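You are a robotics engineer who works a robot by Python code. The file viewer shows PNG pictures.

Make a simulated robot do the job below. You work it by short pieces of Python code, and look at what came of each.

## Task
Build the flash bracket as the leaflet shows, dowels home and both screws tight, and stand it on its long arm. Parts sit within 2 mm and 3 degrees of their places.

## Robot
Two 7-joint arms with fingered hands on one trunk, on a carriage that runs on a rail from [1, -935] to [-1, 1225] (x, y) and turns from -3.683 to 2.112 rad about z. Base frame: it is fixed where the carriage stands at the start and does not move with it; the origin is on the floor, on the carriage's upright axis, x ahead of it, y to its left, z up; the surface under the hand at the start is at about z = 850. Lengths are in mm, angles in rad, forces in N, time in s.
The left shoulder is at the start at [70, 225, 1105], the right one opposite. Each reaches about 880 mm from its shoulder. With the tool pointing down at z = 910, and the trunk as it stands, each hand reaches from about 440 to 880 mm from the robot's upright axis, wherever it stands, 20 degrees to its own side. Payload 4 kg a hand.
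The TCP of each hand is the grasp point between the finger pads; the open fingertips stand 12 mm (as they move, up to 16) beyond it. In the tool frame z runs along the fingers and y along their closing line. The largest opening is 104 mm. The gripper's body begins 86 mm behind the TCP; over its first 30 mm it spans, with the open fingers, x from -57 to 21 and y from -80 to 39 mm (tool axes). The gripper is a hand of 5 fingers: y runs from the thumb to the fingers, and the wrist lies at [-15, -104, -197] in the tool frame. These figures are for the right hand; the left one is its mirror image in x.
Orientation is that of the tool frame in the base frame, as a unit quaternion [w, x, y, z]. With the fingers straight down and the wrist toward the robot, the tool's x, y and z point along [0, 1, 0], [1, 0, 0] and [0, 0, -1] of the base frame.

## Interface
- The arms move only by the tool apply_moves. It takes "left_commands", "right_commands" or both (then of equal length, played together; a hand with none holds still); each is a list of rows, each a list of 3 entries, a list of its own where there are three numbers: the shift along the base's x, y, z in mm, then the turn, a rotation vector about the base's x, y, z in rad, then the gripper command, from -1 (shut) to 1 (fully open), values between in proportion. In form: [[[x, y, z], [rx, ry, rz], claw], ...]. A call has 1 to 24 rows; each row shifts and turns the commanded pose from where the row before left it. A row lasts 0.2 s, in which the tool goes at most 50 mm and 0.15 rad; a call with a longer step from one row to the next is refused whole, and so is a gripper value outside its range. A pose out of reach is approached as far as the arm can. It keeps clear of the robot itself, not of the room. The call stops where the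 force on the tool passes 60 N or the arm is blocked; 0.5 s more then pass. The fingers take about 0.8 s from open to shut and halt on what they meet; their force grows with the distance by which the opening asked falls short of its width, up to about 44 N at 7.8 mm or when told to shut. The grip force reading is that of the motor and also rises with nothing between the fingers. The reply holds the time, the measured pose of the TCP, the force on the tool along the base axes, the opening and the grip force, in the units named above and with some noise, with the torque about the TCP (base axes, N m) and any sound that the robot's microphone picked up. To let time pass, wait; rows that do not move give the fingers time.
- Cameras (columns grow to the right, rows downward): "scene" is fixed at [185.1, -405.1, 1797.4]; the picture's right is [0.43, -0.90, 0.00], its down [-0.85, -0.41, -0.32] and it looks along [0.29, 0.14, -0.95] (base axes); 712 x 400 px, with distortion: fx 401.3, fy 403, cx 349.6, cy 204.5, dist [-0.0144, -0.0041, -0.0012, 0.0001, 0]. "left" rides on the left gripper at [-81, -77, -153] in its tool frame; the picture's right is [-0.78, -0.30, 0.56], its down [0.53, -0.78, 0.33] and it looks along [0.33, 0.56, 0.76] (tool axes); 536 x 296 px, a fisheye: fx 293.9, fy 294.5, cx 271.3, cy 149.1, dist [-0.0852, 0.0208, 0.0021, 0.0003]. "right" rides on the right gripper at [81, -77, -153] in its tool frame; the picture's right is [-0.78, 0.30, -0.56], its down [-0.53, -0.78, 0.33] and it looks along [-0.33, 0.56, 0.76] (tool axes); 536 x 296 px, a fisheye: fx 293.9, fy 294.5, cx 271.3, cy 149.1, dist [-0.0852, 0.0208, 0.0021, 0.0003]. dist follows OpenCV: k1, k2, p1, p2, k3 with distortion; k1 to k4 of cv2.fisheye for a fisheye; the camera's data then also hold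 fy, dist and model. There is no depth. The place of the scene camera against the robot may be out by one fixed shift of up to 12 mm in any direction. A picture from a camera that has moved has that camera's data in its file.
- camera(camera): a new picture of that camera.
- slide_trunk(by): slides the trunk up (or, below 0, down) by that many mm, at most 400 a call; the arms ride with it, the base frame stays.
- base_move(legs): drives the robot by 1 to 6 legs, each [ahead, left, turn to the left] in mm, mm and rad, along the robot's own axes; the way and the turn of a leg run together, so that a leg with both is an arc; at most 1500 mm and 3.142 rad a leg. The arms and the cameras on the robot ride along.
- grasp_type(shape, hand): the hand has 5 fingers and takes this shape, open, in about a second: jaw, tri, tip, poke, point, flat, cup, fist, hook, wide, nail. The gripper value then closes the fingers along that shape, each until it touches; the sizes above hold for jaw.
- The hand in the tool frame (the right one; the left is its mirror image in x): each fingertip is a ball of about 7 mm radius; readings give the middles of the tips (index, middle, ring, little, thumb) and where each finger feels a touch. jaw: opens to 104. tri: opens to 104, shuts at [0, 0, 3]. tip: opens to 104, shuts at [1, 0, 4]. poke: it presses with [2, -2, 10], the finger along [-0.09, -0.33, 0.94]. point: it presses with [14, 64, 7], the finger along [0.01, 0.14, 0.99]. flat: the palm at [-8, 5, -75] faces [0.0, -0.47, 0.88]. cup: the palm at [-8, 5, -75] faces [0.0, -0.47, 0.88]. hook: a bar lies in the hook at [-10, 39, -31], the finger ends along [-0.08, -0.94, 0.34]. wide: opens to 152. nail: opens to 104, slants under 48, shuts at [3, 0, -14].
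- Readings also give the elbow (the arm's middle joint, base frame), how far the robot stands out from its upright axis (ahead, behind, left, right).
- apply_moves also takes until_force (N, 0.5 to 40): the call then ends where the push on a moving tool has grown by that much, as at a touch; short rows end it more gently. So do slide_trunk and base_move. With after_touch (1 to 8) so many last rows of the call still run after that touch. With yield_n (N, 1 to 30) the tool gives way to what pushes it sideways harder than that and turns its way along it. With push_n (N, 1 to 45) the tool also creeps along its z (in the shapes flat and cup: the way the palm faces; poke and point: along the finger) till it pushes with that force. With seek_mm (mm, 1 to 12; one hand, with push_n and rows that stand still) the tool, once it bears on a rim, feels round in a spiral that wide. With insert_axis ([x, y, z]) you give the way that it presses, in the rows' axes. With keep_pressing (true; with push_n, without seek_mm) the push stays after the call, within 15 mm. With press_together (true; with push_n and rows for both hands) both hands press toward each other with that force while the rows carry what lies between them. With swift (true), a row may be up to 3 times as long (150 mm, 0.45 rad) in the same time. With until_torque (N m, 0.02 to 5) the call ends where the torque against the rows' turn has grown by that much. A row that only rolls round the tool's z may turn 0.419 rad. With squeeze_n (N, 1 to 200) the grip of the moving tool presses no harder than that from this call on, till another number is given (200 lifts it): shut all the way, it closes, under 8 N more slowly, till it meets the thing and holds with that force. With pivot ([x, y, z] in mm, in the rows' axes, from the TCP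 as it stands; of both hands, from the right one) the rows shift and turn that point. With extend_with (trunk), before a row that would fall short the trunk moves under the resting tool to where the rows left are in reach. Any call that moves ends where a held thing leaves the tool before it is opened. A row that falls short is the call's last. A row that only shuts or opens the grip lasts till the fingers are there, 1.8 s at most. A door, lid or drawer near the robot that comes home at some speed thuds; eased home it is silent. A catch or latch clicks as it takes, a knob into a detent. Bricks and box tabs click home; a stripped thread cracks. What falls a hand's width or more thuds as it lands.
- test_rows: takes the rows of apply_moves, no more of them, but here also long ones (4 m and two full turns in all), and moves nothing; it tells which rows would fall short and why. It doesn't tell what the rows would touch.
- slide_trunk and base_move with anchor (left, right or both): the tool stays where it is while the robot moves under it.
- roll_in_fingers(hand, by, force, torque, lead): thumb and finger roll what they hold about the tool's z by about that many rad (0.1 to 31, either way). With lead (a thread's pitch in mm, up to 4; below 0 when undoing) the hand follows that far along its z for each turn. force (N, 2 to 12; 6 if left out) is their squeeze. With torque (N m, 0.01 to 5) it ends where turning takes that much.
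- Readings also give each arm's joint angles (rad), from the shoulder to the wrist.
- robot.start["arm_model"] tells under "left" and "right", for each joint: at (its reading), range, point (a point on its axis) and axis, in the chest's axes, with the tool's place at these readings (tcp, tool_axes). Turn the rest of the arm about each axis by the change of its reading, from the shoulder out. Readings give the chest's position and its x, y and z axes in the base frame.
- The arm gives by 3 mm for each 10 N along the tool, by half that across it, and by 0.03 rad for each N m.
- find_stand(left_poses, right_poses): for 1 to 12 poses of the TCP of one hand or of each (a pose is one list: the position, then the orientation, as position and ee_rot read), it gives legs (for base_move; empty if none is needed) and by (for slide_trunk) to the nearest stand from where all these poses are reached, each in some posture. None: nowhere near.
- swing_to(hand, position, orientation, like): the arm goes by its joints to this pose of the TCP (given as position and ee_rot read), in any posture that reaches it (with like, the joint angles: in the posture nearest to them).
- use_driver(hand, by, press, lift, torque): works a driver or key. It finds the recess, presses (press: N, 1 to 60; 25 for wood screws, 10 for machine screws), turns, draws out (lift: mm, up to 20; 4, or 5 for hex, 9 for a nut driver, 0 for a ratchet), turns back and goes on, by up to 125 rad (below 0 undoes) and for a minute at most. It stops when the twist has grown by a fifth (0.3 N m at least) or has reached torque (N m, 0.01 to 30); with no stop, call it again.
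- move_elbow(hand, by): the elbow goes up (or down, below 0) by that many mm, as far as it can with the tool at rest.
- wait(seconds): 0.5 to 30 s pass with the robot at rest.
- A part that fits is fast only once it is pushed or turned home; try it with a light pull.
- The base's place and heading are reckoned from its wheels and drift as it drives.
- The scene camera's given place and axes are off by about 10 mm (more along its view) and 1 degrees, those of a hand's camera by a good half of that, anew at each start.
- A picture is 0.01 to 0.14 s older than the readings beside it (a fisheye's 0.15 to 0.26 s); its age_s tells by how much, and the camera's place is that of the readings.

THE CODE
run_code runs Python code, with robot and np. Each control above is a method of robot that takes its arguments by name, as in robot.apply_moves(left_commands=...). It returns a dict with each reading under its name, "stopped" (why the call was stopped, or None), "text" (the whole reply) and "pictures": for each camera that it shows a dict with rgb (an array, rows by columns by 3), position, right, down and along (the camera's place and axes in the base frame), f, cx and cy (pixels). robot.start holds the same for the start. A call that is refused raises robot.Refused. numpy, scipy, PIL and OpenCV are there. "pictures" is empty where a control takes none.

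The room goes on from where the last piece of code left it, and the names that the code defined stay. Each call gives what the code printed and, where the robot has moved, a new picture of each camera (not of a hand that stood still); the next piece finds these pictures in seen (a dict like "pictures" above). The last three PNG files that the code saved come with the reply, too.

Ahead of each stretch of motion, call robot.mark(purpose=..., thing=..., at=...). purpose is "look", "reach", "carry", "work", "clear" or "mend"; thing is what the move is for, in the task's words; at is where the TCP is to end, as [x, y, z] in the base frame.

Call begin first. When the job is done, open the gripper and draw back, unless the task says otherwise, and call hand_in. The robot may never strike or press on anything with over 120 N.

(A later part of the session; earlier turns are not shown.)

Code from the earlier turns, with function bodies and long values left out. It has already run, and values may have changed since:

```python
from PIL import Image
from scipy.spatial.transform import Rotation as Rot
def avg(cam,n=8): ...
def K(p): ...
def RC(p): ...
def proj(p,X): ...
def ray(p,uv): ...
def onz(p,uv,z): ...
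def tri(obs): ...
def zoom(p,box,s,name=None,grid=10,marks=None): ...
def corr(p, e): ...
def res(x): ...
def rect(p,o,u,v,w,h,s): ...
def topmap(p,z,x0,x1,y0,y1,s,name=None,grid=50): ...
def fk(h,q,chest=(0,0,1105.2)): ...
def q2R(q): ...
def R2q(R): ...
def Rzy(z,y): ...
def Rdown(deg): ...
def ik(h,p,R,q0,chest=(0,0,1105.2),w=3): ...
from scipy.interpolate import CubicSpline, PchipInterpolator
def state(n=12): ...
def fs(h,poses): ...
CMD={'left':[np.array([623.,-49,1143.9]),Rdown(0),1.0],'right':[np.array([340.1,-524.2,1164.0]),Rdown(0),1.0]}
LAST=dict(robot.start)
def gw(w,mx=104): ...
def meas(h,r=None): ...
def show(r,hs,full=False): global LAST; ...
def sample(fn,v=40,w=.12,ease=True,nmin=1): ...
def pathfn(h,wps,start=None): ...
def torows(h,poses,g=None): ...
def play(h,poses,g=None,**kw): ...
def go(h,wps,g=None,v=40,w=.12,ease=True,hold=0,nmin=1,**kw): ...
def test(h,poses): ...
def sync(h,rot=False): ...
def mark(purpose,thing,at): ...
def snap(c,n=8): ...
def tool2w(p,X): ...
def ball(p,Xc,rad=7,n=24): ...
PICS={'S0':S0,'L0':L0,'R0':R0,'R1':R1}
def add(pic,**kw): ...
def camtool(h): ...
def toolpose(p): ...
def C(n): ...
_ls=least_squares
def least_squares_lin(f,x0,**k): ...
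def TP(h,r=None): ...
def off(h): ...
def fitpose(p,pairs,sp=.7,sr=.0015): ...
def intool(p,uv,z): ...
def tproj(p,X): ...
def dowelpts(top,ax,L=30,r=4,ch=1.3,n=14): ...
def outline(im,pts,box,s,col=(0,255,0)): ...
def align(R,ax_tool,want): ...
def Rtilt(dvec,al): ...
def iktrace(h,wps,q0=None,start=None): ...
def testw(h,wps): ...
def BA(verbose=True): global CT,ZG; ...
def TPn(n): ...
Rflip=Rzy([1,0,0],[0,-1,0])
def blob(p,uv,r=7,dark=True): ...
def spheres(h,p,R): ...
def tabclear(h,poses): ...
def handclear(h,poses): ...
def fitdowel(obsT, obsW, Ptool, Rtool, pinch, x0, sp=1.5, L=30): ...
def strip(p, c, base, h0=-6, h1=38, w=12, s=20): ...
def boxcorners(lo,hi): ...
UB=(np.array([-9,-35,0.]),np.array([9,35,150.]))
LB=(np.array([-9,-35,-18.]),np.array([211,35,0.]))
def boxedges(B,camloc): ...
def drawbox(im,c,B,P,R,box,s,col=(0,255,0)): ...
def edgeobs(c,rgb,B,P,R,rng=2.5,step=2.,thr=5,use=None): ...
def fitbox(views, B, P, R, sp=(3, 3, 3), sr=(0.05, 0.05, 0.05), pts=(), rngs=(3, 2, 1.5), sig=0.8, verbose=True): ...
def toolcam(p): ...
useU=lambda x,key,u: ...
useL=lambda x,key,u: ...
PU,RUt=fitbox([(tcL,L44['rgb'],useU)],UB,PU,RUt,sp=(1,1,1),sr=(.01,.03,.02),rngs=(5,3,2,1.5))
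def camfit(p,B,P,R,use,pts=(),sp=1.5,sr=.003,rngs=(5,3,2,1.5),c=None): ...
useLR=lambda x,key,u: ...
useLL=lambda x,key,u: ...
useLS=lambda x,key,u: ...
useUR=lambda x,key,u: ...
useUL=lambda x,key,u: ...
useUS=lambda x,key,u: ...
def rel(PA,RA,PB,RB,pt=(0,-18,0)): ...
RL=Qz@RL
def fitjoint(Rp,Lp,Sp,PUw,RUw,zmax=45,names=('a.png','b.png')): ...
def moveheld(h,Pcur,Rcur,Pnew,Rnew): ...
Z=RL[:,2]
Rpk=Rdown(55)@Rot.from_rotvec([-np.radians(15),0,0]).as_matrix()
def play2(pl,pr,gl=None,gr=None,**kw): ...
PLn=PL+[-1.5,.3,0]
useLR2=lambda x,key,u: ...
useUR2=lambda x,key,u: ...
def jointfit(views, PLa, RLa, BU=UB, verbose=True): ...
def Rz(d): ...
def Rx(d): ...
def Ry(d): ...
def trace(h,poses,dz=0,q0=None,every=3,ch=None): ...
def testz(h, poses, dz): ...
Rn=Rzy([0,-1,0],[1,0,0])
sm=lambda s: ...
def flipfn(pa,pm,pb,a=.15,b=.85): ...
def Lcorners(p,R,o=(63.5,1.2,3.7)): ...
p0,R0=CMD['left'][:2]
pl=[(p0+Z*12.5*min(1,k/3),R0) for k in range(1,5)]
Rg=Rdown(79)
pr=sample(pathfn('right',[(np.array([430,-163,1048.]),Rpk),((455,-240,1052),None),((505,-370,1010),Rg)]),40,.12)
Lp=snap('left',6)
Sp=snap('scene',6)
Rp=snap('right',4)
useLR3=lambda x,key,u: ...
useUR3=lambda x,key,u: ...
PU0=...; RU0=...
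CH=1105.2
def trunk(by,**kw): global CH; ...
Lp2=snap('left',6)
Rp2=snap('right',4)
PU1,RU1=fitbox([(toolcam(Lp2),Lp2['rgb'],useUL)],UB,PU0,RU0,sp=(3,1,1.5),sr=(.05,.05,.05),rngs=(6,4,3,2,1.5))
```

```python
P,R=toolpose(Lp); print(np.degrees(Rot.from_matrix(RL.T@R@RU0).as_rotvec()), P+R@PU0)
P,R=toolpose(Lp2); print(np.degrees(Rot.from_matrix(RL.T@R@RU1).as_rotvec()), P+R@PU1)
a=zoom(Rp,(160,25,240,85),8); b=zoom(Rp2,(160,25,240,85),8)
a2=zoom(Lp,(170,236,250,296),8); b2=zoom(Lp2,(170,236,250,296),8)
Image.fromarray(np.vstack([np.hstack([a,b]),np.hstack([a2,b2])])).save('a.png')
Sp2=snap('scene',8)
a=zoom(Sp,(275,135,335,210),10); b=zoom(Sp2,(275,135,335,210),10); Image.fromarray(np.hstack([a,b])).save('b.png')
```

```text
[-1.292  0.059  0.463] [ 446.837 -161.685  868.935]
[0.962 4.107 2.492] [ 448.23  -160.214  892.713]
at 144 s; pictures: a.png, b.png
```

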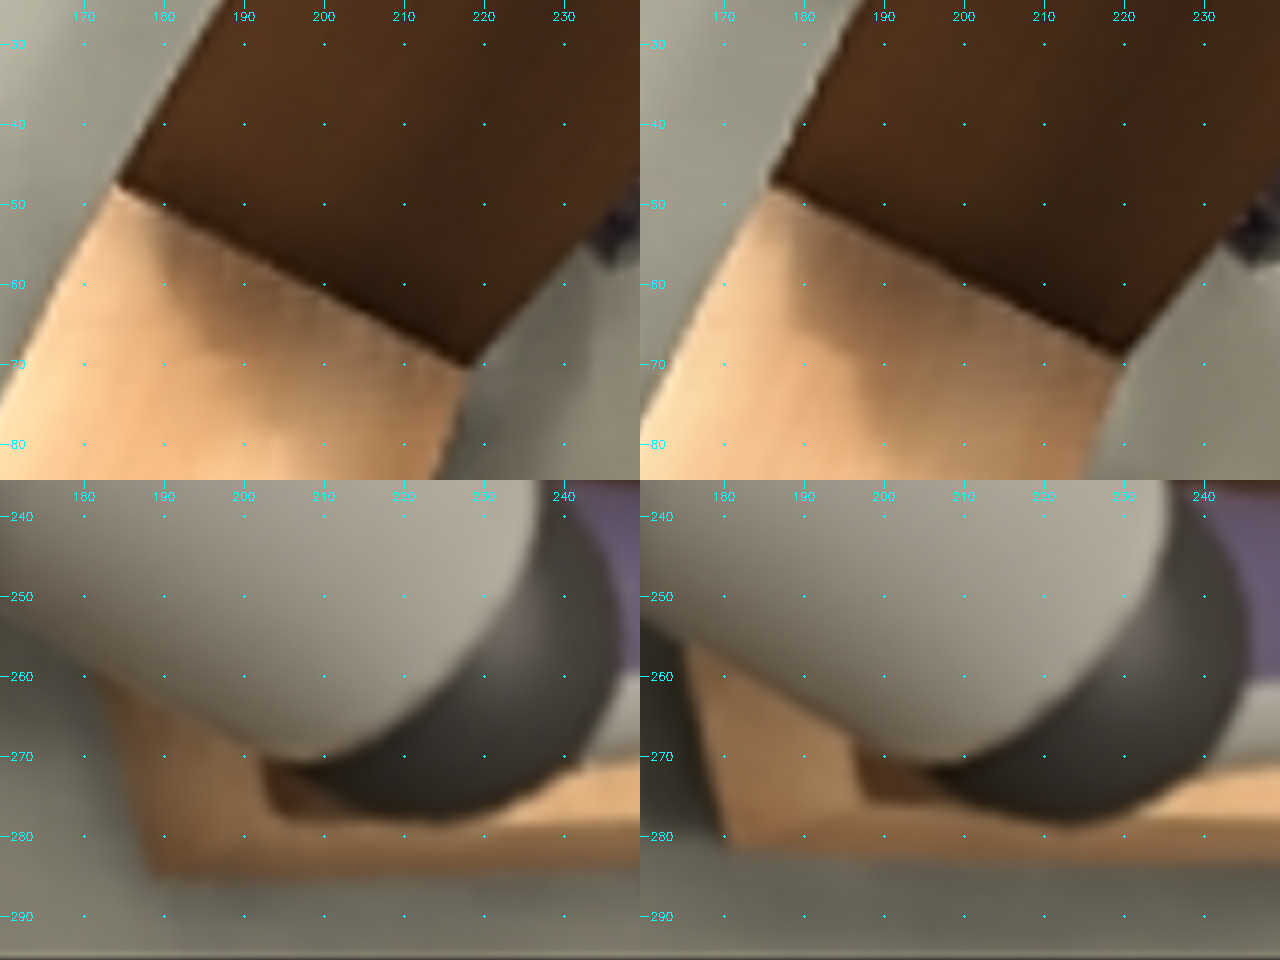

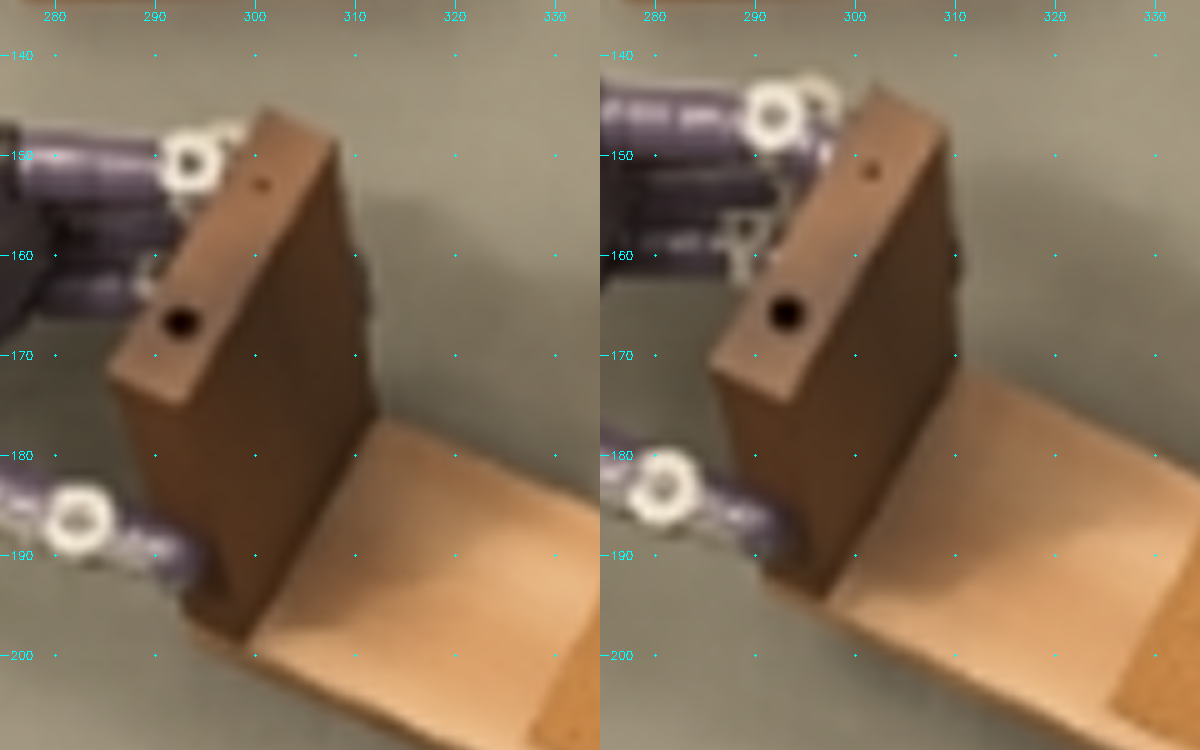

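```python
r=trunk(125)
r=robot.grasp_type(shape='jaw',hand='right'); CMD['right'][2]=1.0; show(r,['right'])
Lp3=snap('left',6); Rp3=snap('right',6); Sp3=snap('scene',4)
PU1,RU1=fitbox([(toolcam(Lp3),Lp3['rgb'],useUL)],UB,PU1,RU1,sp=(3,1,1.5),sr=(.03,.05,.05),rngs=(6,4,3,2,1.5))
print(PU1,RU1)
PICS['R61']=Rp3;PICS['L61']=Lp3;PICS['S61']=Sp3
```

```text
t 146.6 stopped: None []
  left [ 448.3 -155.1 1081. ] d [ 1.8 -0.6 -0.2] drot [ 0.02  0.36 -0.28] F [0.7, 0.2, -2.6] T [0.21, 0.0, 0.01] w 49.0 gf 44.1
    q [0.602, 0.414, -1.182, 2.032, -0.305, -0.443, 2.557] elb [257.0, 343.3, 993.9] {'left_fingertips': [[-8.2, 39.4, 4.2], [11.3, 39.2, 4.2], [27.8, 40.4, -0.1], [43.4, 34.1, -11.5], [-2.3, -38.3, 2.7]], 'left_touch': [[-7.8, 35.5, 3.7], [11.0, 37.0, 4.4], [28.4, 34.4, -0.1], [43.6, 34.1, -7.4], [-2.2, -33.9, 3.6]]}
  right [ 507.3 -370.5 1156.4] d [ 2.3 -0.5 -3.6] drot [ 0.36  0.2  -0.48] F [0.2, -0.7, 0.2] T [0.02, 0.03, -0.01] w 0.2 gf 0.1
    q [1.258, 1.162, -0.822, 1.504, 1.983, -1.676, -0.949] elb [217.0, -530.6, 1220.4] {'right_fingertips': [[3.0, 0.0, 3.2], [-8.7, -3.6, -47.0], [-25.0, -7.7, -55.1], [-36.5, -8.5, -61.1], [5.5, -3.4, -41.0]]}
['chest position: [0.6, -0.2, 1252.5]']
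t 147.8 stopped: None []
  right [ 506.8 -370.2 1156.9] d [ 1.8 -0.2 -3.1] drot [ 0.36  0.2  -0.48] F [0.5, -1.1, 0.2] T [-0.01, -0.01, -0.02] w 93.7 gf 0.1
    q [1.258, 1.162, -0.822, 1.504, 1.983, -1.677, -0.949] elb [217.0, -530.6, 1220.4] {'right_fingertips': [[4.6, 55.9, 2.9], [-11.0, 51.7, 4.0], [-28.5, 51.7, 0.5], [-42.6, 49.0, -15.4], [-0.1, -55.8, 2.8]]}
fit d [-2.14 -0.21  0.71] deg [ 0.6   3.6  -0.45] sd [0.41 0.8  1.33 1.67 1.41 0.35] [(47, 0.23)]
[61.606  1.157  3.376] [[ 0.143  0.003 -0.99 ]
 [ 0.029  1.     0.007]
 [ 0.989 -0.03   0.143]]
at 154 s; pictures: scene, right, left
```

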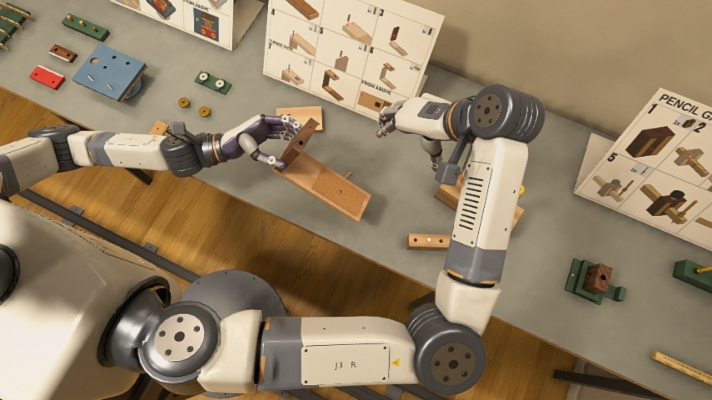

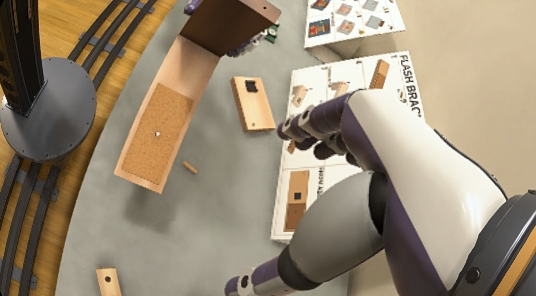

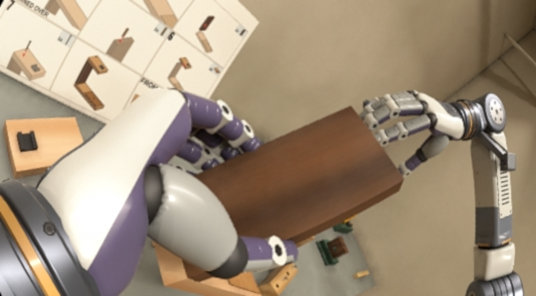

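```python
mark('carry','long arm with upright, being turned over',(449,-151,1108))
r=go('left',[((449,-151,1108),Rz(-4)@Rx(42)@Rn)],v=40,w=.14)
Lp4=dict(r['pictures']['left']); Lp4['cam']='left'
```

```text
t 157.1 stopped: None ["left joints allow a turn about the tool's z of: [6.283, -1.571]"]
  left [ 449.8 -150.9 1107.7] d [ 0.8  0.1 -0.3] drot [-0.44  0.44  0.17] F [0.2, -0.4, -2.4] T [-0.04, -0.01, 0.0] w 47.7 gf 44.4
    q [1.414, 0.375, -1.499, 2.124, 0.609, -1.063, 2.166] elb [390.8, 331.8, 1200.2] {'left_fingertips': [[-7.8, 38.2, 3.5], [10.9, 38.1, 4.2], [28.3, 37.4, 0.8], [43.3, 35.4, -12.4], [-1.4, -38.9, 3.2]], 'left_touch': [[-8.0, 34.7, 3.7], [11.1, 33.1, 4.4], [27.4, 32.6, 0.2], [44.1, 31.0, -13.3], [-1.1, -35.0, 3.0]]}
Traceback (most recent call last):
  File "code96", line 3, in <module>
    Lp4=dict(r['pictures']['left']); Lp4['cam']='left'
             ~~~~~~~~~~~~~^^^^^^^^
KeyError: 'left'
at 157 s; pictures: scene, left
```

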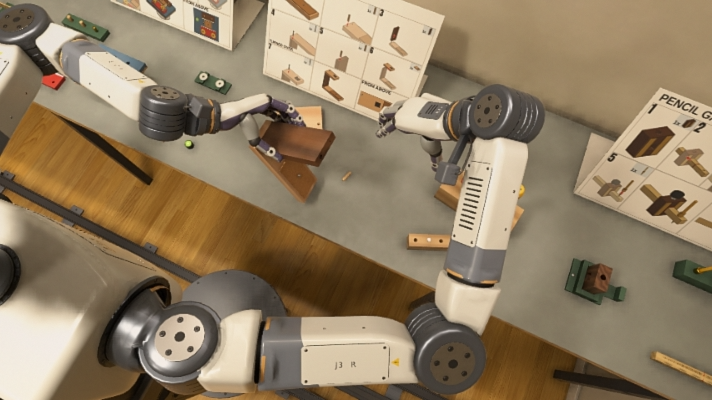

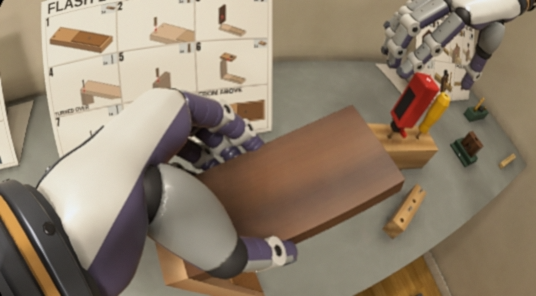

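```python
Lp4=snap('left',3); Rp4=snap('right',3); Sp4=snap('scene',2)
zoom(Lp4,(140,80,420,296),5,'a.png'); zoom(Rp4,(90,0,330,180),6,'b.png'); zoom(Sp4,(230,85,350,215),8,'c.png')
print(robot.camera(camera='left')['text'])
```

```text
taken
at 164 s; pictures: a.png, b.png, c.png
```

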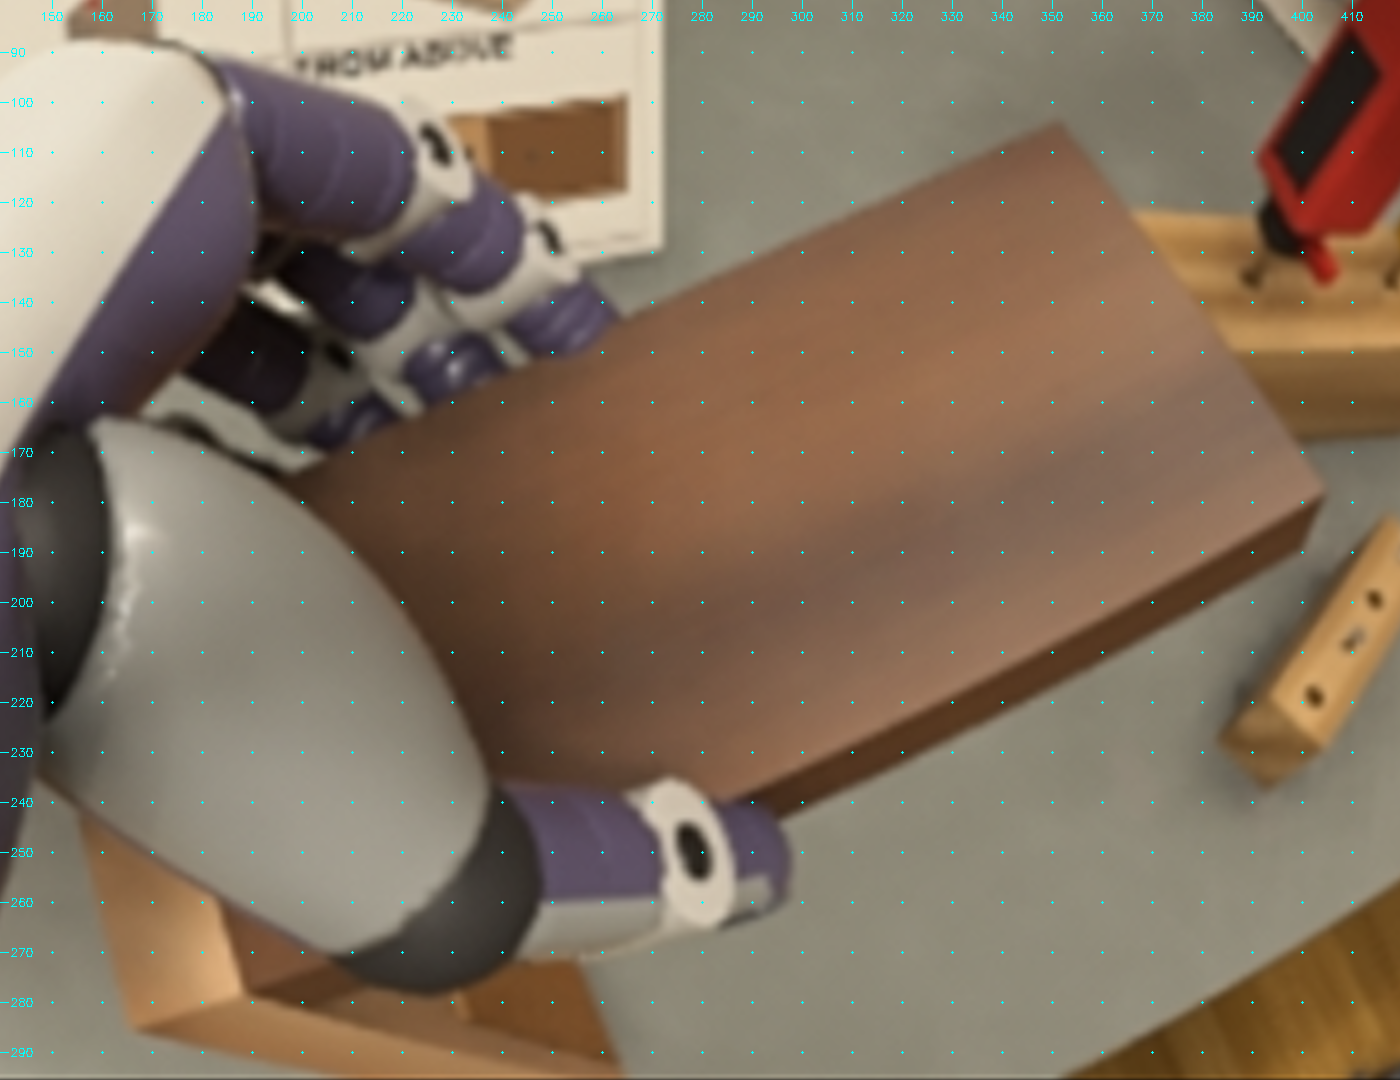

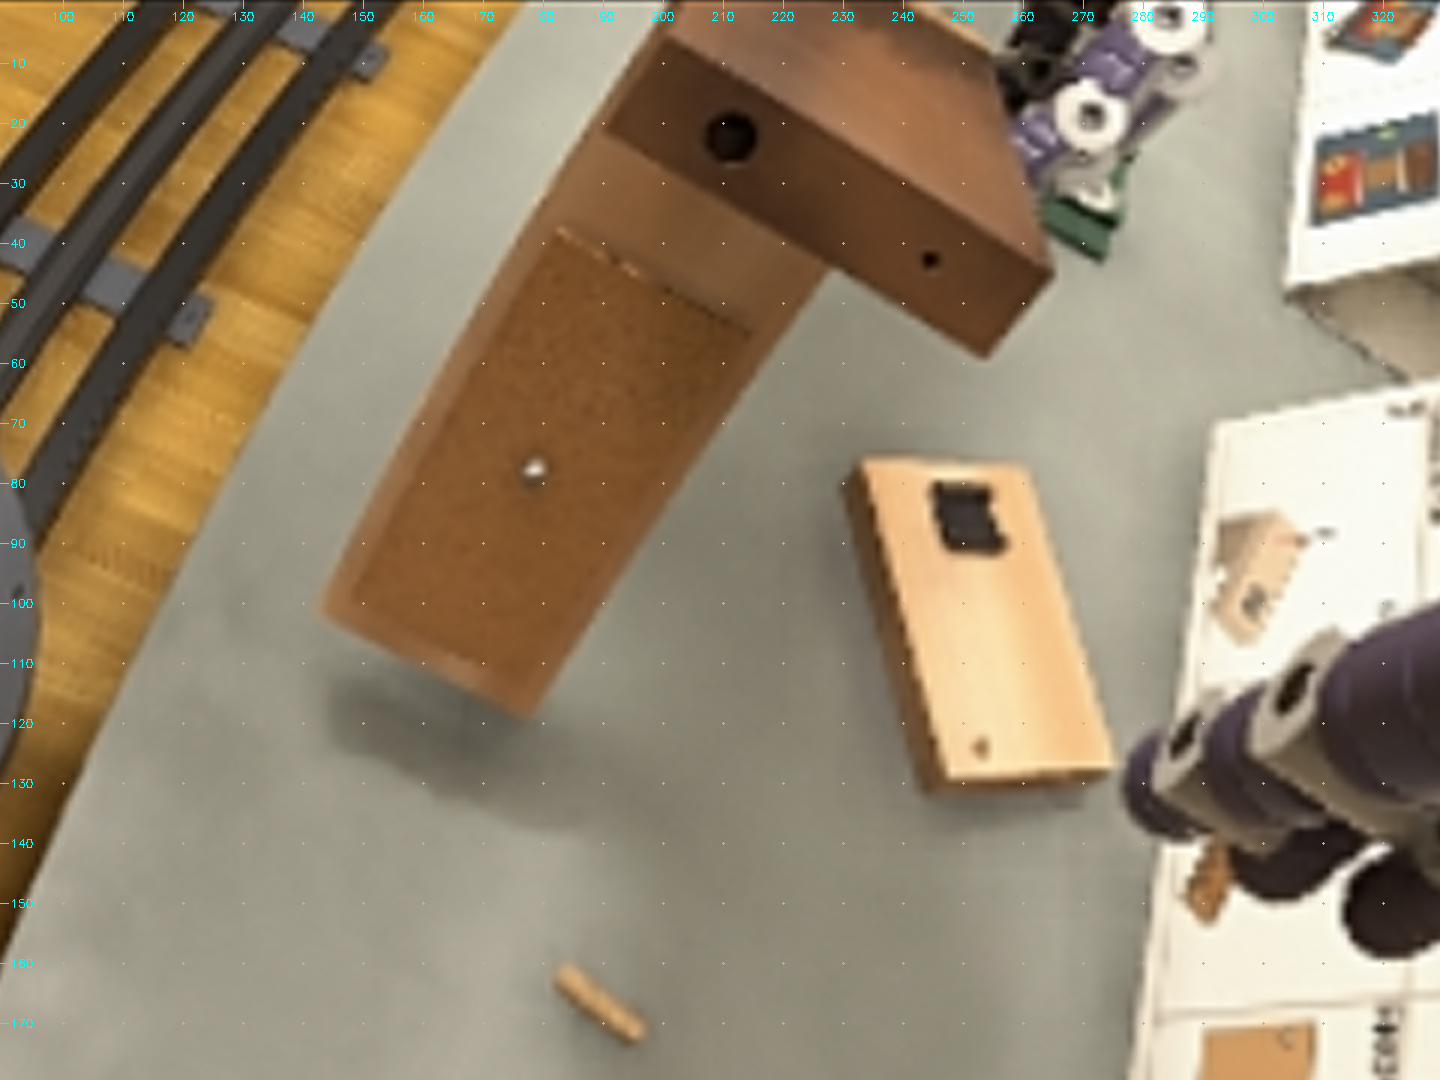

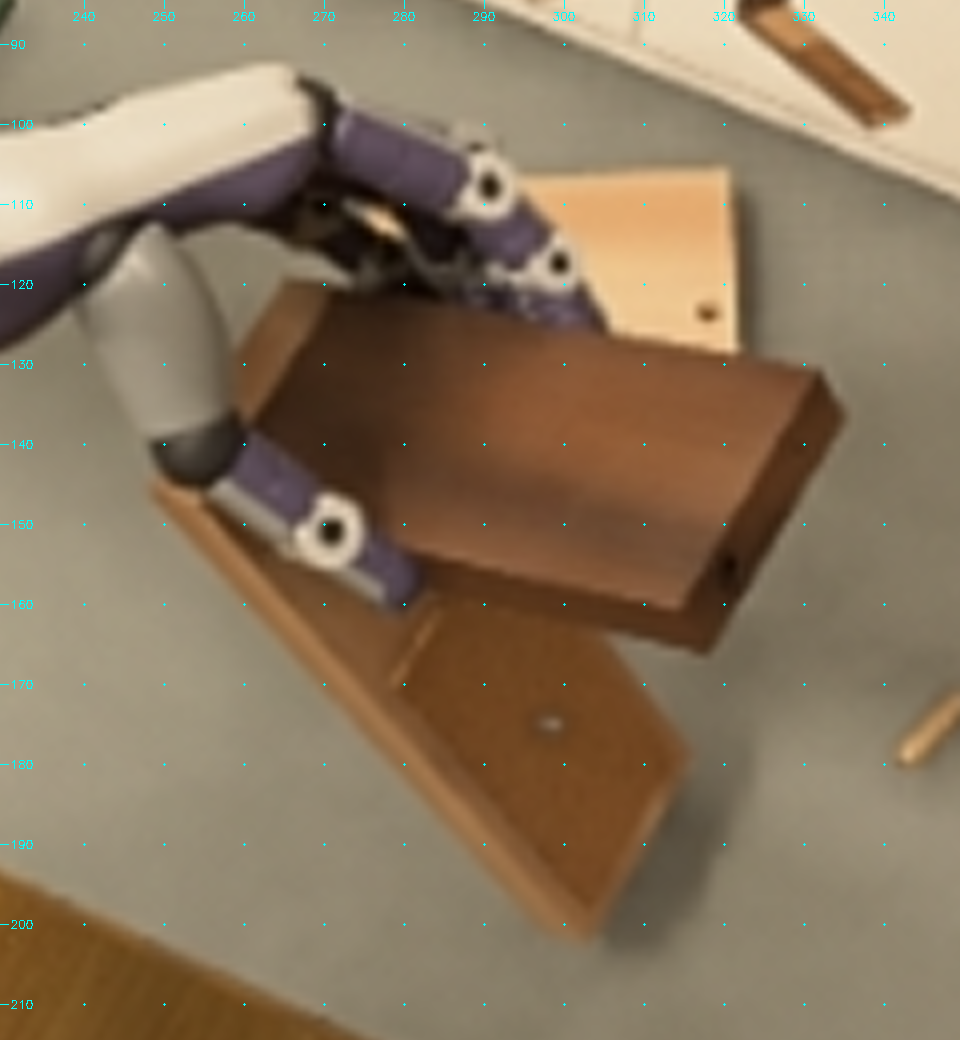

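```python
cL,cR,cS=C(Lp4),C(Rp4),C(Sp4)
ptsL=[((-9,35,150),(351.5,103.7)),((-9,-35,150),(404.6,177.5)),((9,-35,150),(400,190)),((-9,-35,0),(188.5,278)),((-9,-35,-18),(166.5,286))]
ptsR=[((-9,-35,150),(200.5,5)),((-9,35,150),(265.3,44.7)),((9,35,150),(254,59.5)),((9,-35,150),(189.5,21)),((211,-35,0),(142.7,101)),((211,35,0),(177.7,119.5))]
ptsS=[((-9,35,150),(332,130.5)),((9,35,150),(335.3,136.3)),((9,-35,150),(318,166.5)),((-9,-35,150),(315,160.7)),((211,-35,0),(303.5,202)),((211,35,0),(316,179)),((-9,-35,-18),(248,146))]
def fitpts(groups,P,R,yaw=False):
    def un(x): return P+x[:3],Rot.from_rotvec(x[3:6]).as_matrix()@R
    def f(x):
        p,r=un(x); out=[[x[6]/(.1 if yaw else 1e-5)]]
        for k,(c,pts,sp) in enumerate(groups):
            X=np.array([a for a,_ in pts],float); m=X[:,0]>12
            X[m]=(X[m]-[0,-18,0])@Rot.from_rotvec([0,0,x[6]]).as_matrix().T+[0,-18,0]
            o=x[7+3*k:10+3*k]; out.append(o/sp); out.append((proj(c,p+o+X@r.T)-np.array([b for _,b in pts])).ravel()/.5)
        return np.concatenate(out)
    s=_ls(f,np.zeros(7+3*len(groups))); print('rms',np.sqrt(np.mean(s.fun**2)).round(2),'yaw',np.degrees(s.x[6]).round(2),'cam offs',s.x[7:].round(1)); return un(s.x)
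Pt,Rt=toolpose(Lp4)
P_,R_=fitpts([(cL,ptsL,.3),(cR,ptsR,2),(cS,ptsS,2)],Pt+Rt@PU1,Rt@RU1,yaw=True)
PU2=(P_-Pt)@Rt; RU2=Rt.T@R_; RT0=np.array([[0,0,1.],[0,1,0],[-1,0,0]]).T
print(PU2,np.degrees(Rot.from_matrix(RU2@RT0.T).as_rotvec()))
for nm,t in zip('imrlt',LAST['left_touch']): print(nm,((np.array(t)-PU2)@RU2).round(1))
```

```text
rms 0.63 yaw 0.75 cam offs [-0.  -0.   0.   0.5  1.1  0.4 -0.1  0.3 -0.5]
[ 58.629  -5.048 -19.679] [ 0.356 23.419 -4.41 ]
i [-5.8 34.3 73.2]
m [ 2.4 34.2 55.8]
r [ 5.  35.  39.2]
l [-0.7 34.8 18.5]
t [ -2.2 -34.6  61.4]
at 164 s; pictures: none, as the robot has not moved
```

```python
RL0=np.array([[0,-1,0],[1,0,0],[0,0,1.]]).T
def inhand(back):
    piv=np.array([0,0,61.]); R=RU2@Ry(-back); return PU2+RU2@piv-R@piv,R
XL=np.vstack([boxcorners(*UB),boxcorners(*LB)])
def Lc(p,R,back): o,r=inhand(back); return p+(o+XL@r.T)@R.T
o7,r7=inhand(7); print(np.degrees(Rot.from_matrix(r7@RT0.T).as_rotvec()))
RpF=Rz(-95)@Rx(180)@RL0; PpF=np.array([455,-170,1000.])
RtF=RpF@r7.T; ptF=PpF-RtF@o7; print(ptF,RtF)
p0,R0=CMD['left'][:2]; Rp0=R0@RU2; phi0=65.4
Eres=Rot.from_matrix((Rz(-4)@Rx(phi0)@RL0).T@Rp0).as_rotvec(); print(np.degrees(Eres))
fpos=PchipInterpolator([0,.3,.62,1],np.array([p0,[450,-154,1106],[451,-163,1062],ptF+[0,0,14]]))
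def fn(s):
    Rp_=Rz(-4-91*(1-(1-min(1,s/.85))**1.8))@Rx(phi0+(180-phi0)*s)@RL0@Rot.from_rotvec(Eres*(1-min(1,3*s))).as_matrix()
    return fpos(s),Rp_@inhand(7*s)[1].T
ps=sample(fn,45,.142); print(len(ps))
for b in (-5,0,7,18):
    c=np.array([Lc(p,R,b) for p,R in ps]); print(b,'min z',c[:,:,2].min(1).round(0),'max x',c[:,:,0].max().round(0))
print('Y tilt',[round(float(np.degrees(np.arcsin((R@RU2)[2,1]))),1) for p,R in ps][::4])
trace('left',ps+[(ptF,RtF)],150,every=3); test('left',ps+[(ptF,RtF)])
print('table',tabclear('left',ps+[(ptF-[0,0,8],RtF)]),'hands',handclear('left',ps))
```

```text
[ 0.085 16.423 -4.408]
[ 449.81  -169.937  937.539] [[ 0.275 -0.099  0.956]
 [-0.1   -0.992 -0.074]
 [ 0.956 -0.076 -0.282]]
[-4.217  0.031 -1.234]
22
-5 min z [876. 878. 880. 884. 890. 895. 902. 910. 920. 931. 941. 952. 963. 976. 981. 965. 948. 928. 908. 887. 872. 864.] max x 683.0
0 min z [876. 876. 877. 880. 884. 889. 895. 902. 910. 919. 928. 937. 948. 959. 972. 969. 950. 930. 909. 887. 871. 864.] max x 683.0
7 min z [879. 877. 876. 877. 878. 881. 886. 892. 898. 905. 912. 919. 927. 937. 948. 962. 954. 932. 910. 887. 872. 864.] max x 683.0
18 min z [890. 885. 881. 878. 877. 876. 877. 880. 884. 889. 892. 895. 900. 906. 914. 925. 935. 939. 914. 889. 872. 864.] max x 683.0
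Y tilt [-2.6, -0.9, -0.0, 0.0, 0.0, 0.0]
[ 449. -151. 1108.] q [ 1.44  0.38 -1.52  2.1   0.66 -1.02  2.09] err 0.0 elb [ 391.  332. 1214.] wr [ 364.   13. 1234.]
[ 449. -152. 1108.] q [ 1.6   0.36 -1.58  1.95  1.1  -0.84  1.51] err 0.0 elb [ 395.  325. 1265.] wr [ 410.    5. 1262.]
[ 450. -153. 1107.] q [ 1.67  0.28 -1.59  1.8   1.41 -0.87  0.92] err 0.0 elb [ 401.  298. 1288.] wr [ 436.  -20. 1286.]
[ 450. -155. 1103.] q [ 1.72  0.19 -1.6   1.73  1.49 -0.93  0.49] err 0.0 elb [ 404.  271. 1304.] wr [ 435.  -48. 1299.]
[ 451. -160. 1083.] q [ 1.75  0.14 -1.68  1.79  1.33 -0.91  0.29] err 0.0 elb [ 404.  252. 1315.] wr [ 405.  -67. 1281.]
[ 451. -164. 1051.] q [ 1.72  0.12 -1.79  1.93  0.88 -0.89  0.31] err 0.0 elb [ 407.  245. 1301.] wr [ 358.  -64. 1227.]
[ 451. -168.  998.] q [ 1.51  0.07 -1.95  2.01  0.17 -1.07  0.42] err 0.0 elb [ 409.  231. 1227.] wr [ 305.  -54. 1124.]
[ 450. -170.  952.] q [ 1.34  0.   -2.13  1.91 -0.28 -1.24  0.47] err 0.0 elb [ 399.  209. 1167.] wr [ 276.  -53. 1029.]
[ 450. -170.  938.] q [ 1.31 -0.   -2.15  1.88 -0.31 -1.23  0.49] err 0.0 elb [ 396.  207. 1159.] wr [ 276.  -53. 1015.]
every row is in reach
left fingertips at the last pose, as now bent (base frame): [[448.0, -208.0, 927.0], [453.0, -209.0, 944.0], [454.0, -210.0, 961.0], [447.0, -208.0, 981.0], [456.0, -131.0, 938.0]]
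table [ 54.  99. 123. 109.  88.  85.  72. 127.] hands 150
at 166 s; pictures: scene
```

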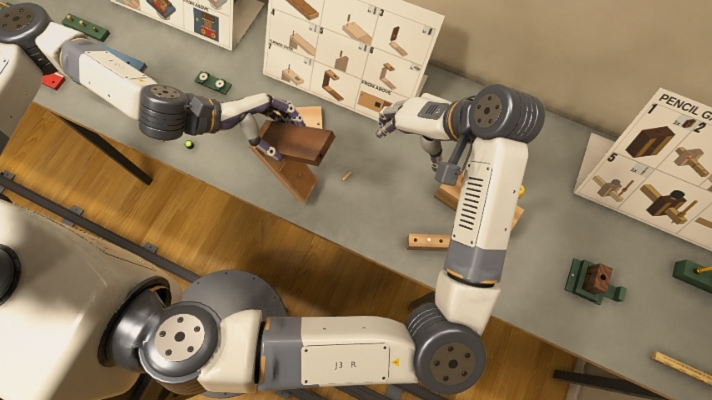

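```python
mark('carry','long arm with upright, turned over onto the table',ptF)
r=play('left',ps)
if not r['stopped']:
    r=play('left',[(ptF+[0,0,14-4*k],RtF) for k in range(1,8)],until_force=8)
Lp5=snap('left',2); Rp5=snap('right',2); Sp5=snap('scene',2)
zoom(Lp5,(140,60,440,296),4.5,'a.png'); zoom(Rp5,(130,0,370,180),6,'b.png'); zoom(Sp5,(250,70,380,215),8,'c.png')
```

```text
t 171.5 stopped: None ["left joints allow a turn about the tool's z of: [1.222, -1.745]"]
  left [ 449.6 -168.7  950.8] d [-0.2  1.2 -0.7] drot [-0.24  0.03  0.61] F [0.4, -0.9, -2.3] T [0.05, 0.1, 0.07] w 49.5 gf 44.0
    q [1.279, 0.035, -2.068, 1.916, -0.297, -1.23, 0.398] elb [392.6, 216.6, 1147.2] {'left_fingertips': [[-6.5, 40.5, 3.6], [11.5, 39.0, 4.0], [27.1, 28.9, -0.3], [43.4, 30.3, -11.5], [-2.4, -37.0, 2.9]], 'left_touch': [[-6.5, 36.6, 4.1], [10.7, 36.1, 3.4], None, None, [-2.5, -33.1, 3.4]]}
t 173.5 stopped: None ["left joints allow a turn about the tool's z of: [1.396, -1.745]"]
  left [ 450.5 -168.9  926.9] d [0.7 1.  3.4] drot [-0.7  -0.51  0.41] F [0.6, 0.5, 5.2] T [-0.19, -0.08, -0.03] w 49.5 gf 44.1
    q [1.121, 0.084, -2.0, 1.854, -0.412, -1.161, 0.307] elb [376.9, 234.3, 1098.8] {'left_fingertips': [[-6.5, 40.5, 3.6], [11.9, 40.1, 4.2], [27.2, 29.4, -0.1], [43.4, 30.3, -11.5], [-0.7, -36.8, 3.2]], 'left_touch': [[-5.9, 37.1, 3.9], [10.8, 36.0, 3.9], [23.9, 28.6, 7.1], None, [-1.0, -33.2, 2.8]]}
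at 176 s; pictures: scene, left, a.png, b.png, c.png
```

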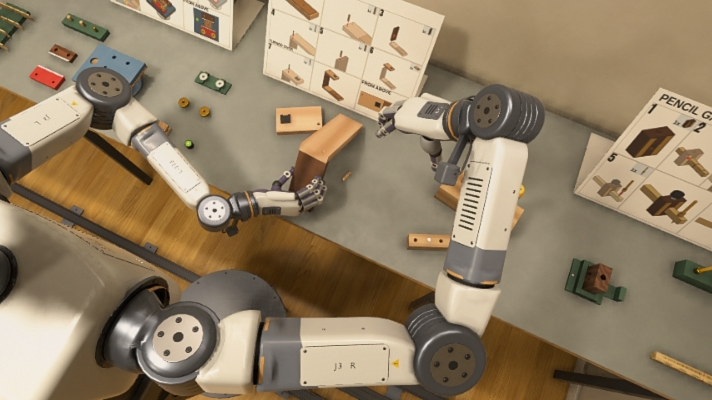

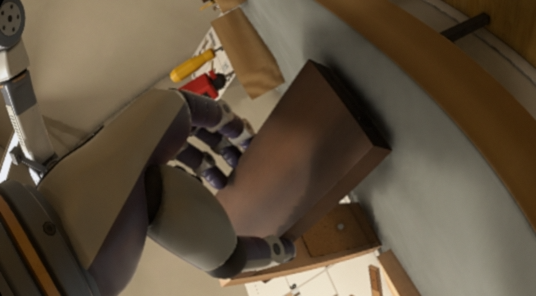

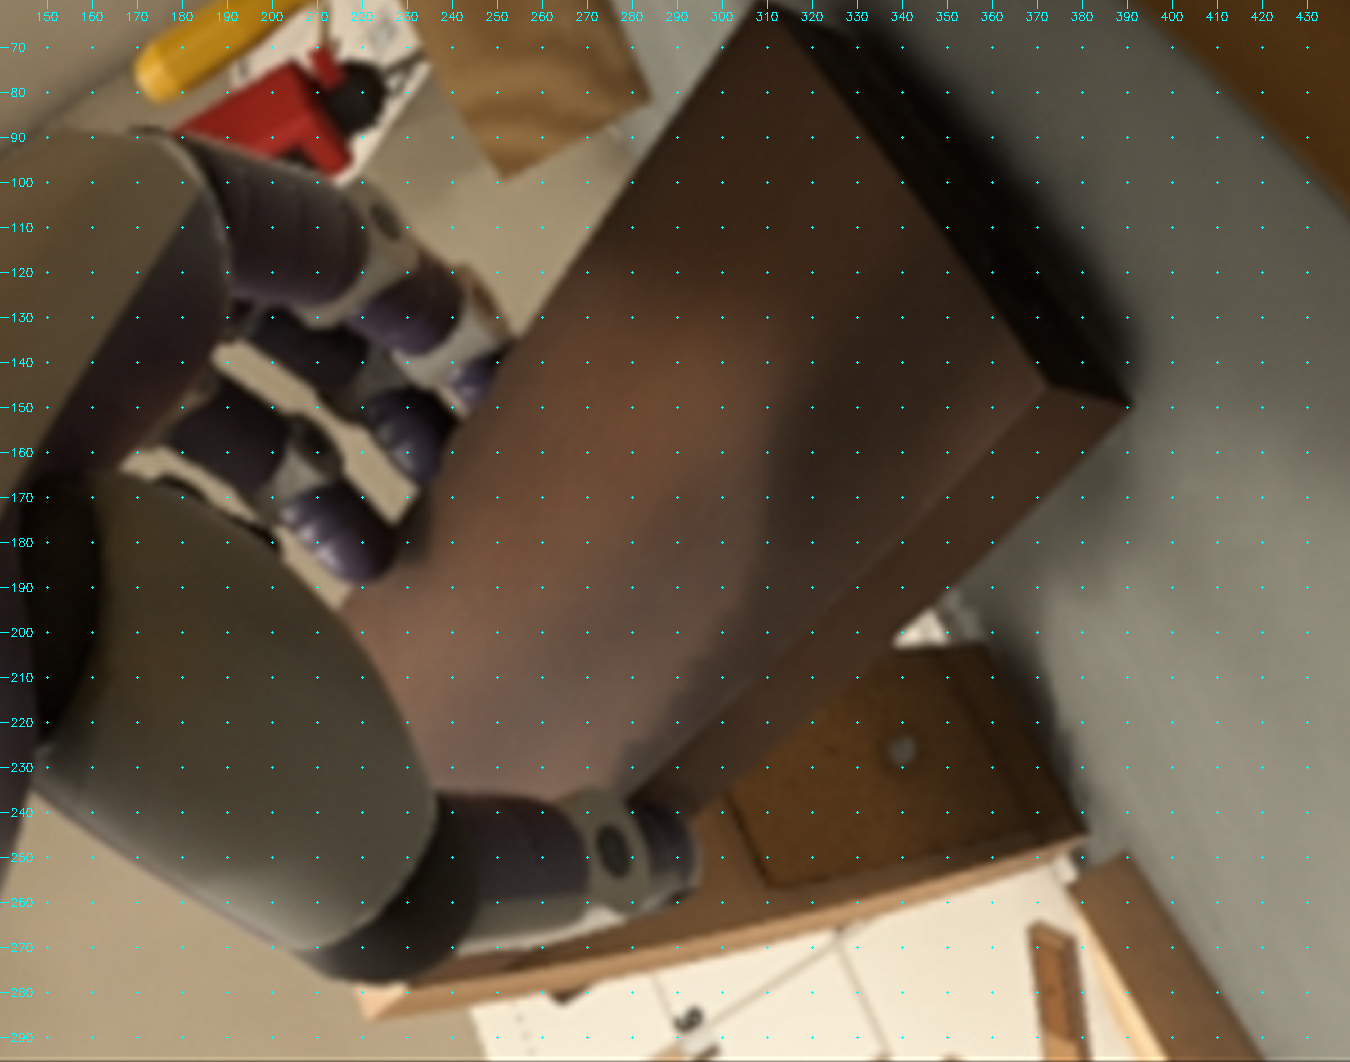

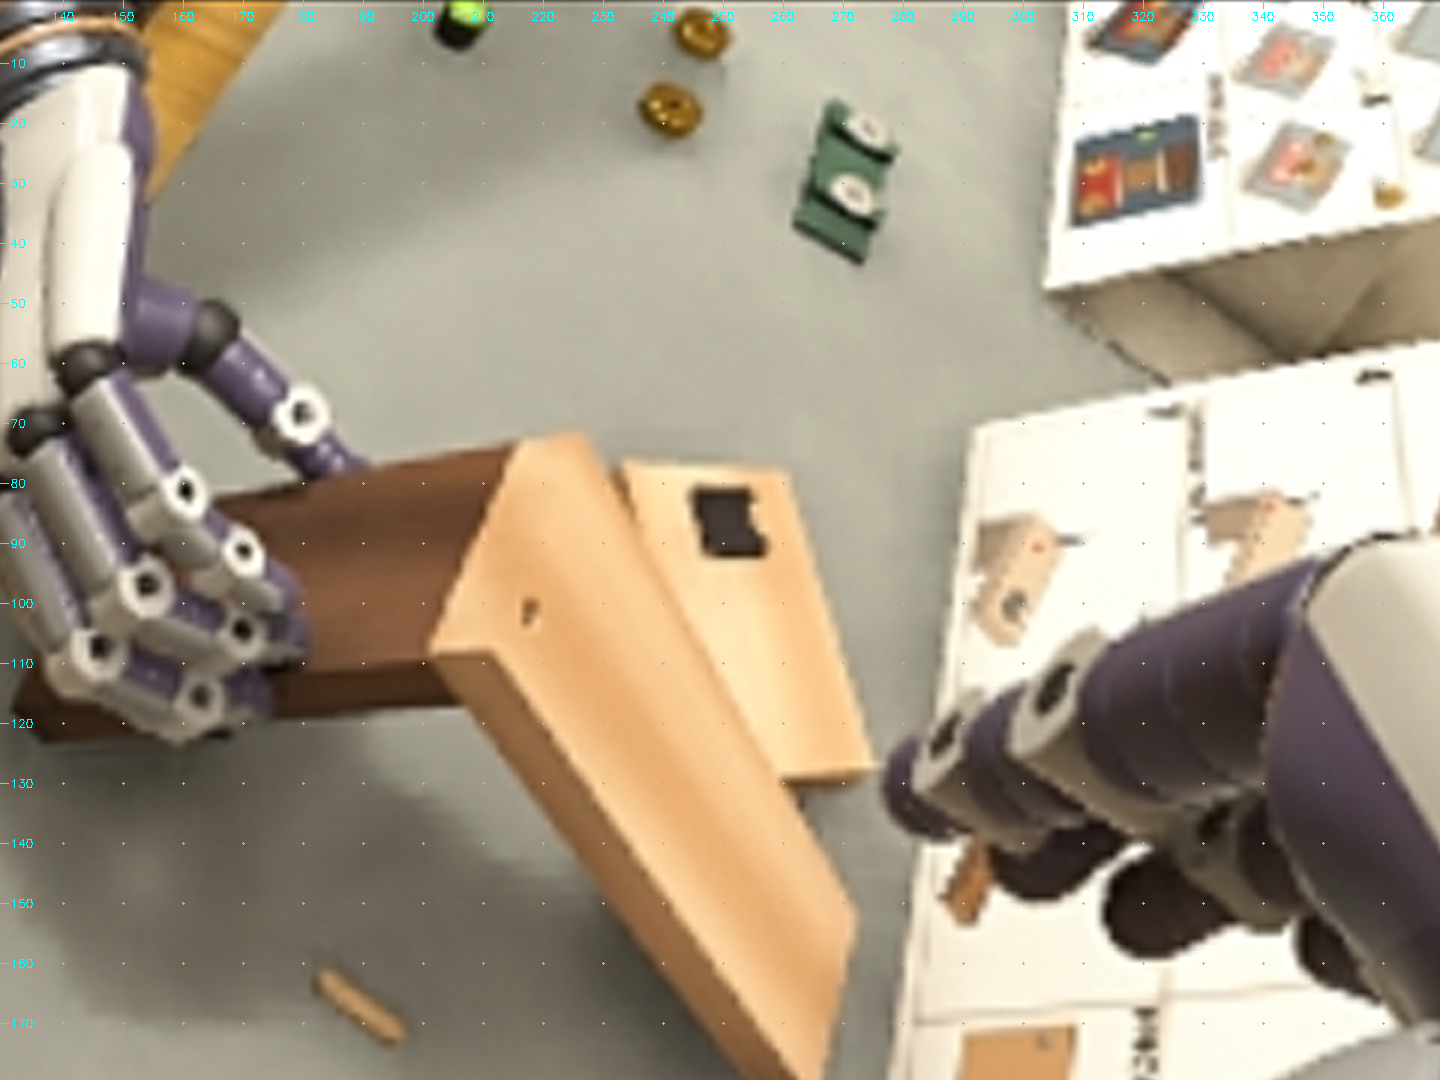

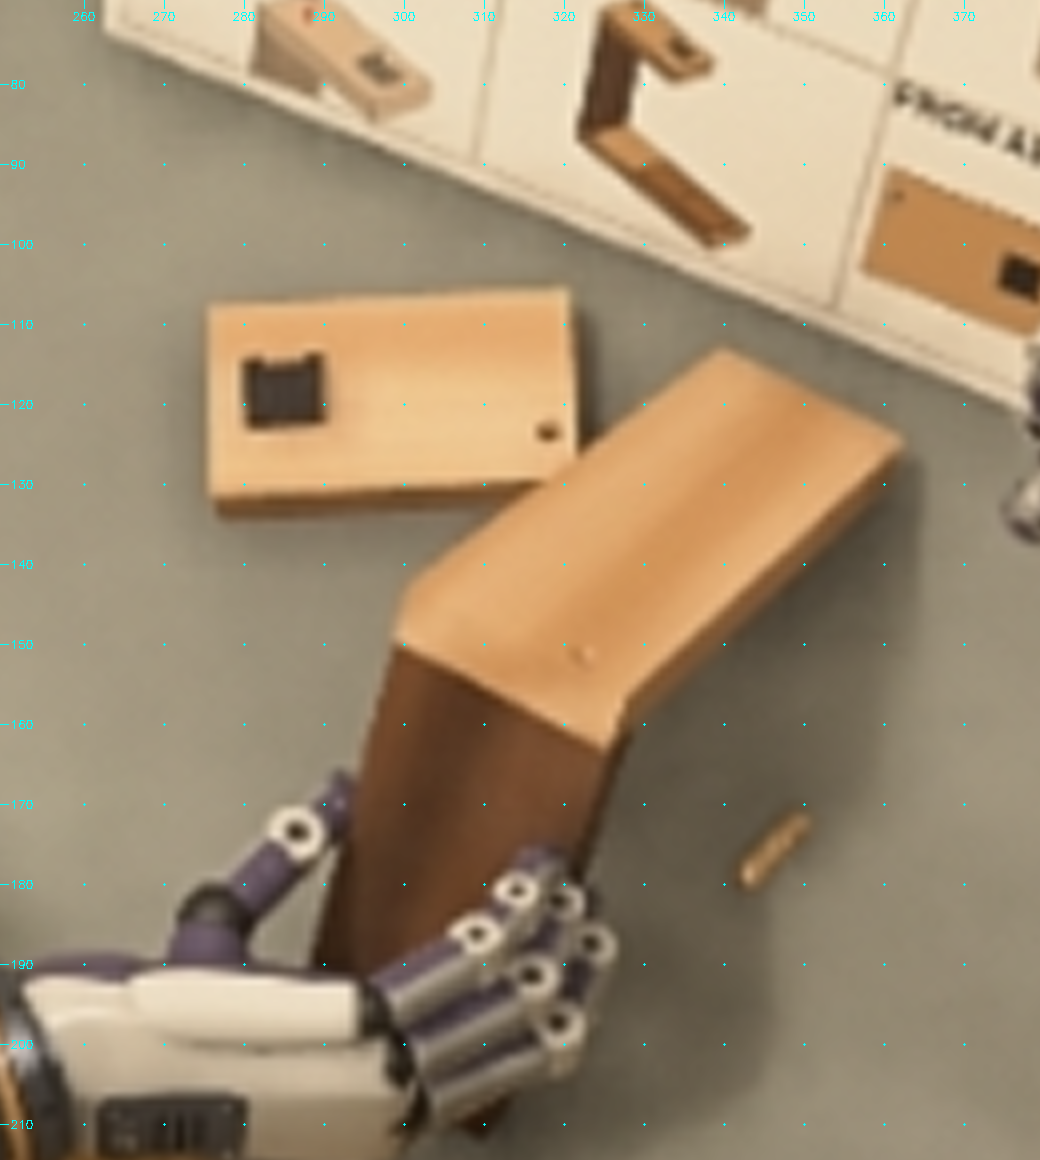

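```python
cL,cR,cS=C(Lp5),C(Rp5),C(Sp5)
ptsL=[((-9,-35,150),(372,145)),((9,-35,150),(391,149.5)),((-9,-35,-18),(222,286))]
ptsR=[((-9,-35,0),(216.5,72.5)),((-9,-35,-18),(226.5,71.3)),((-9,35,0),(201,107.7)),((-9,35,-18),(211.5,107.7)),((211,-35,-18),(272.5,151.7)),((-9,35,150),(131,118)),((9,35,150),(137,123.3))]
ptsS=[((211,-35,-18),(339.8,113)),((211,35,-18),(362.5,124.3)),((-9,-35,0),(298.7,149.7)),((-9,35,0),(325,163.3)),((-9,-35,-18),(300.7,142.7))]
Pt,Rt=toolpose(Lp5); o,rr=inhand(40)
P5,R5=fitpts([(cL,ptsL,.3),(cR,ptsR,2),(cS,ptsS,2)],Pt+Rt@o,Rt@rr,yaw=True)
PU3=(P5-Pt)@Rt; RU3=Rt.T@R5
print(PU3,np.degrees(Rot.from_matrix(RU3@RT0.T).as_rotvec())); print(P5,R5)
print((P5+XL@R5.T).round(0))
for nm,t in zip('imrlt',LAST['left_touch']):
    if t: print(nm,((np.array(t)-PU3)@RU3).round(1))
for nm,t in zip('imrlt',LAST['left_fingertips']): print('tip',nm,((np.array(t)-PU3)@RU3).round(1))
```

```text
rms 0.58 yaw 0.17 cam offs [ 0.1 -0.   0.  -2.3  0.7 -0.6 -1.7  0.5 -1. ]
[59.079 -2.456 30.026] [  0.177 -21.08   -4.143]
[ 494.866 -175.149  975.313] [[ 0.798 -0.055 -0.601]
 [-0.045 -0.998  0.032]
 [-0.602  0.002 -0.799]]
[[ 490. -140.  981.]
 [ 400. -135.  861.]
 [ 486. -210.  981.]
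 [ 396. -205.  861.]
 [ 504. -141.  970.]
 [ 414. -136.  850.]
 [ 500. -211.  970.]
 [ 410. -206.  850.]
 [ 500. -140.  995.]
 [ 490. -140.  981.]
 [ 497. -210.  995.]
 [ 486. -210.  981.]
 [ 676. -150.  863.]
 [ 665. -150.  848.]
 [ 672. -220.  863.]
 [ 661. -220.  848.]]
i [-0.6 34.5 72.7]
m [-6.6 34.6 57. ]
r [-8.4 28.1 43.2]
t [ -4.1 -35.3  63.5]
tip i [-0.6 37.8 73.6]
tip m [-6.7 38.7 56.2]
tip r [-16.3  29.1  42.8]
tip l [-32.8  30.9  31.8]
tip t [ -3.9 -38.9  62.8]
at 176 s; pictures: none, as the robot has not moved
```

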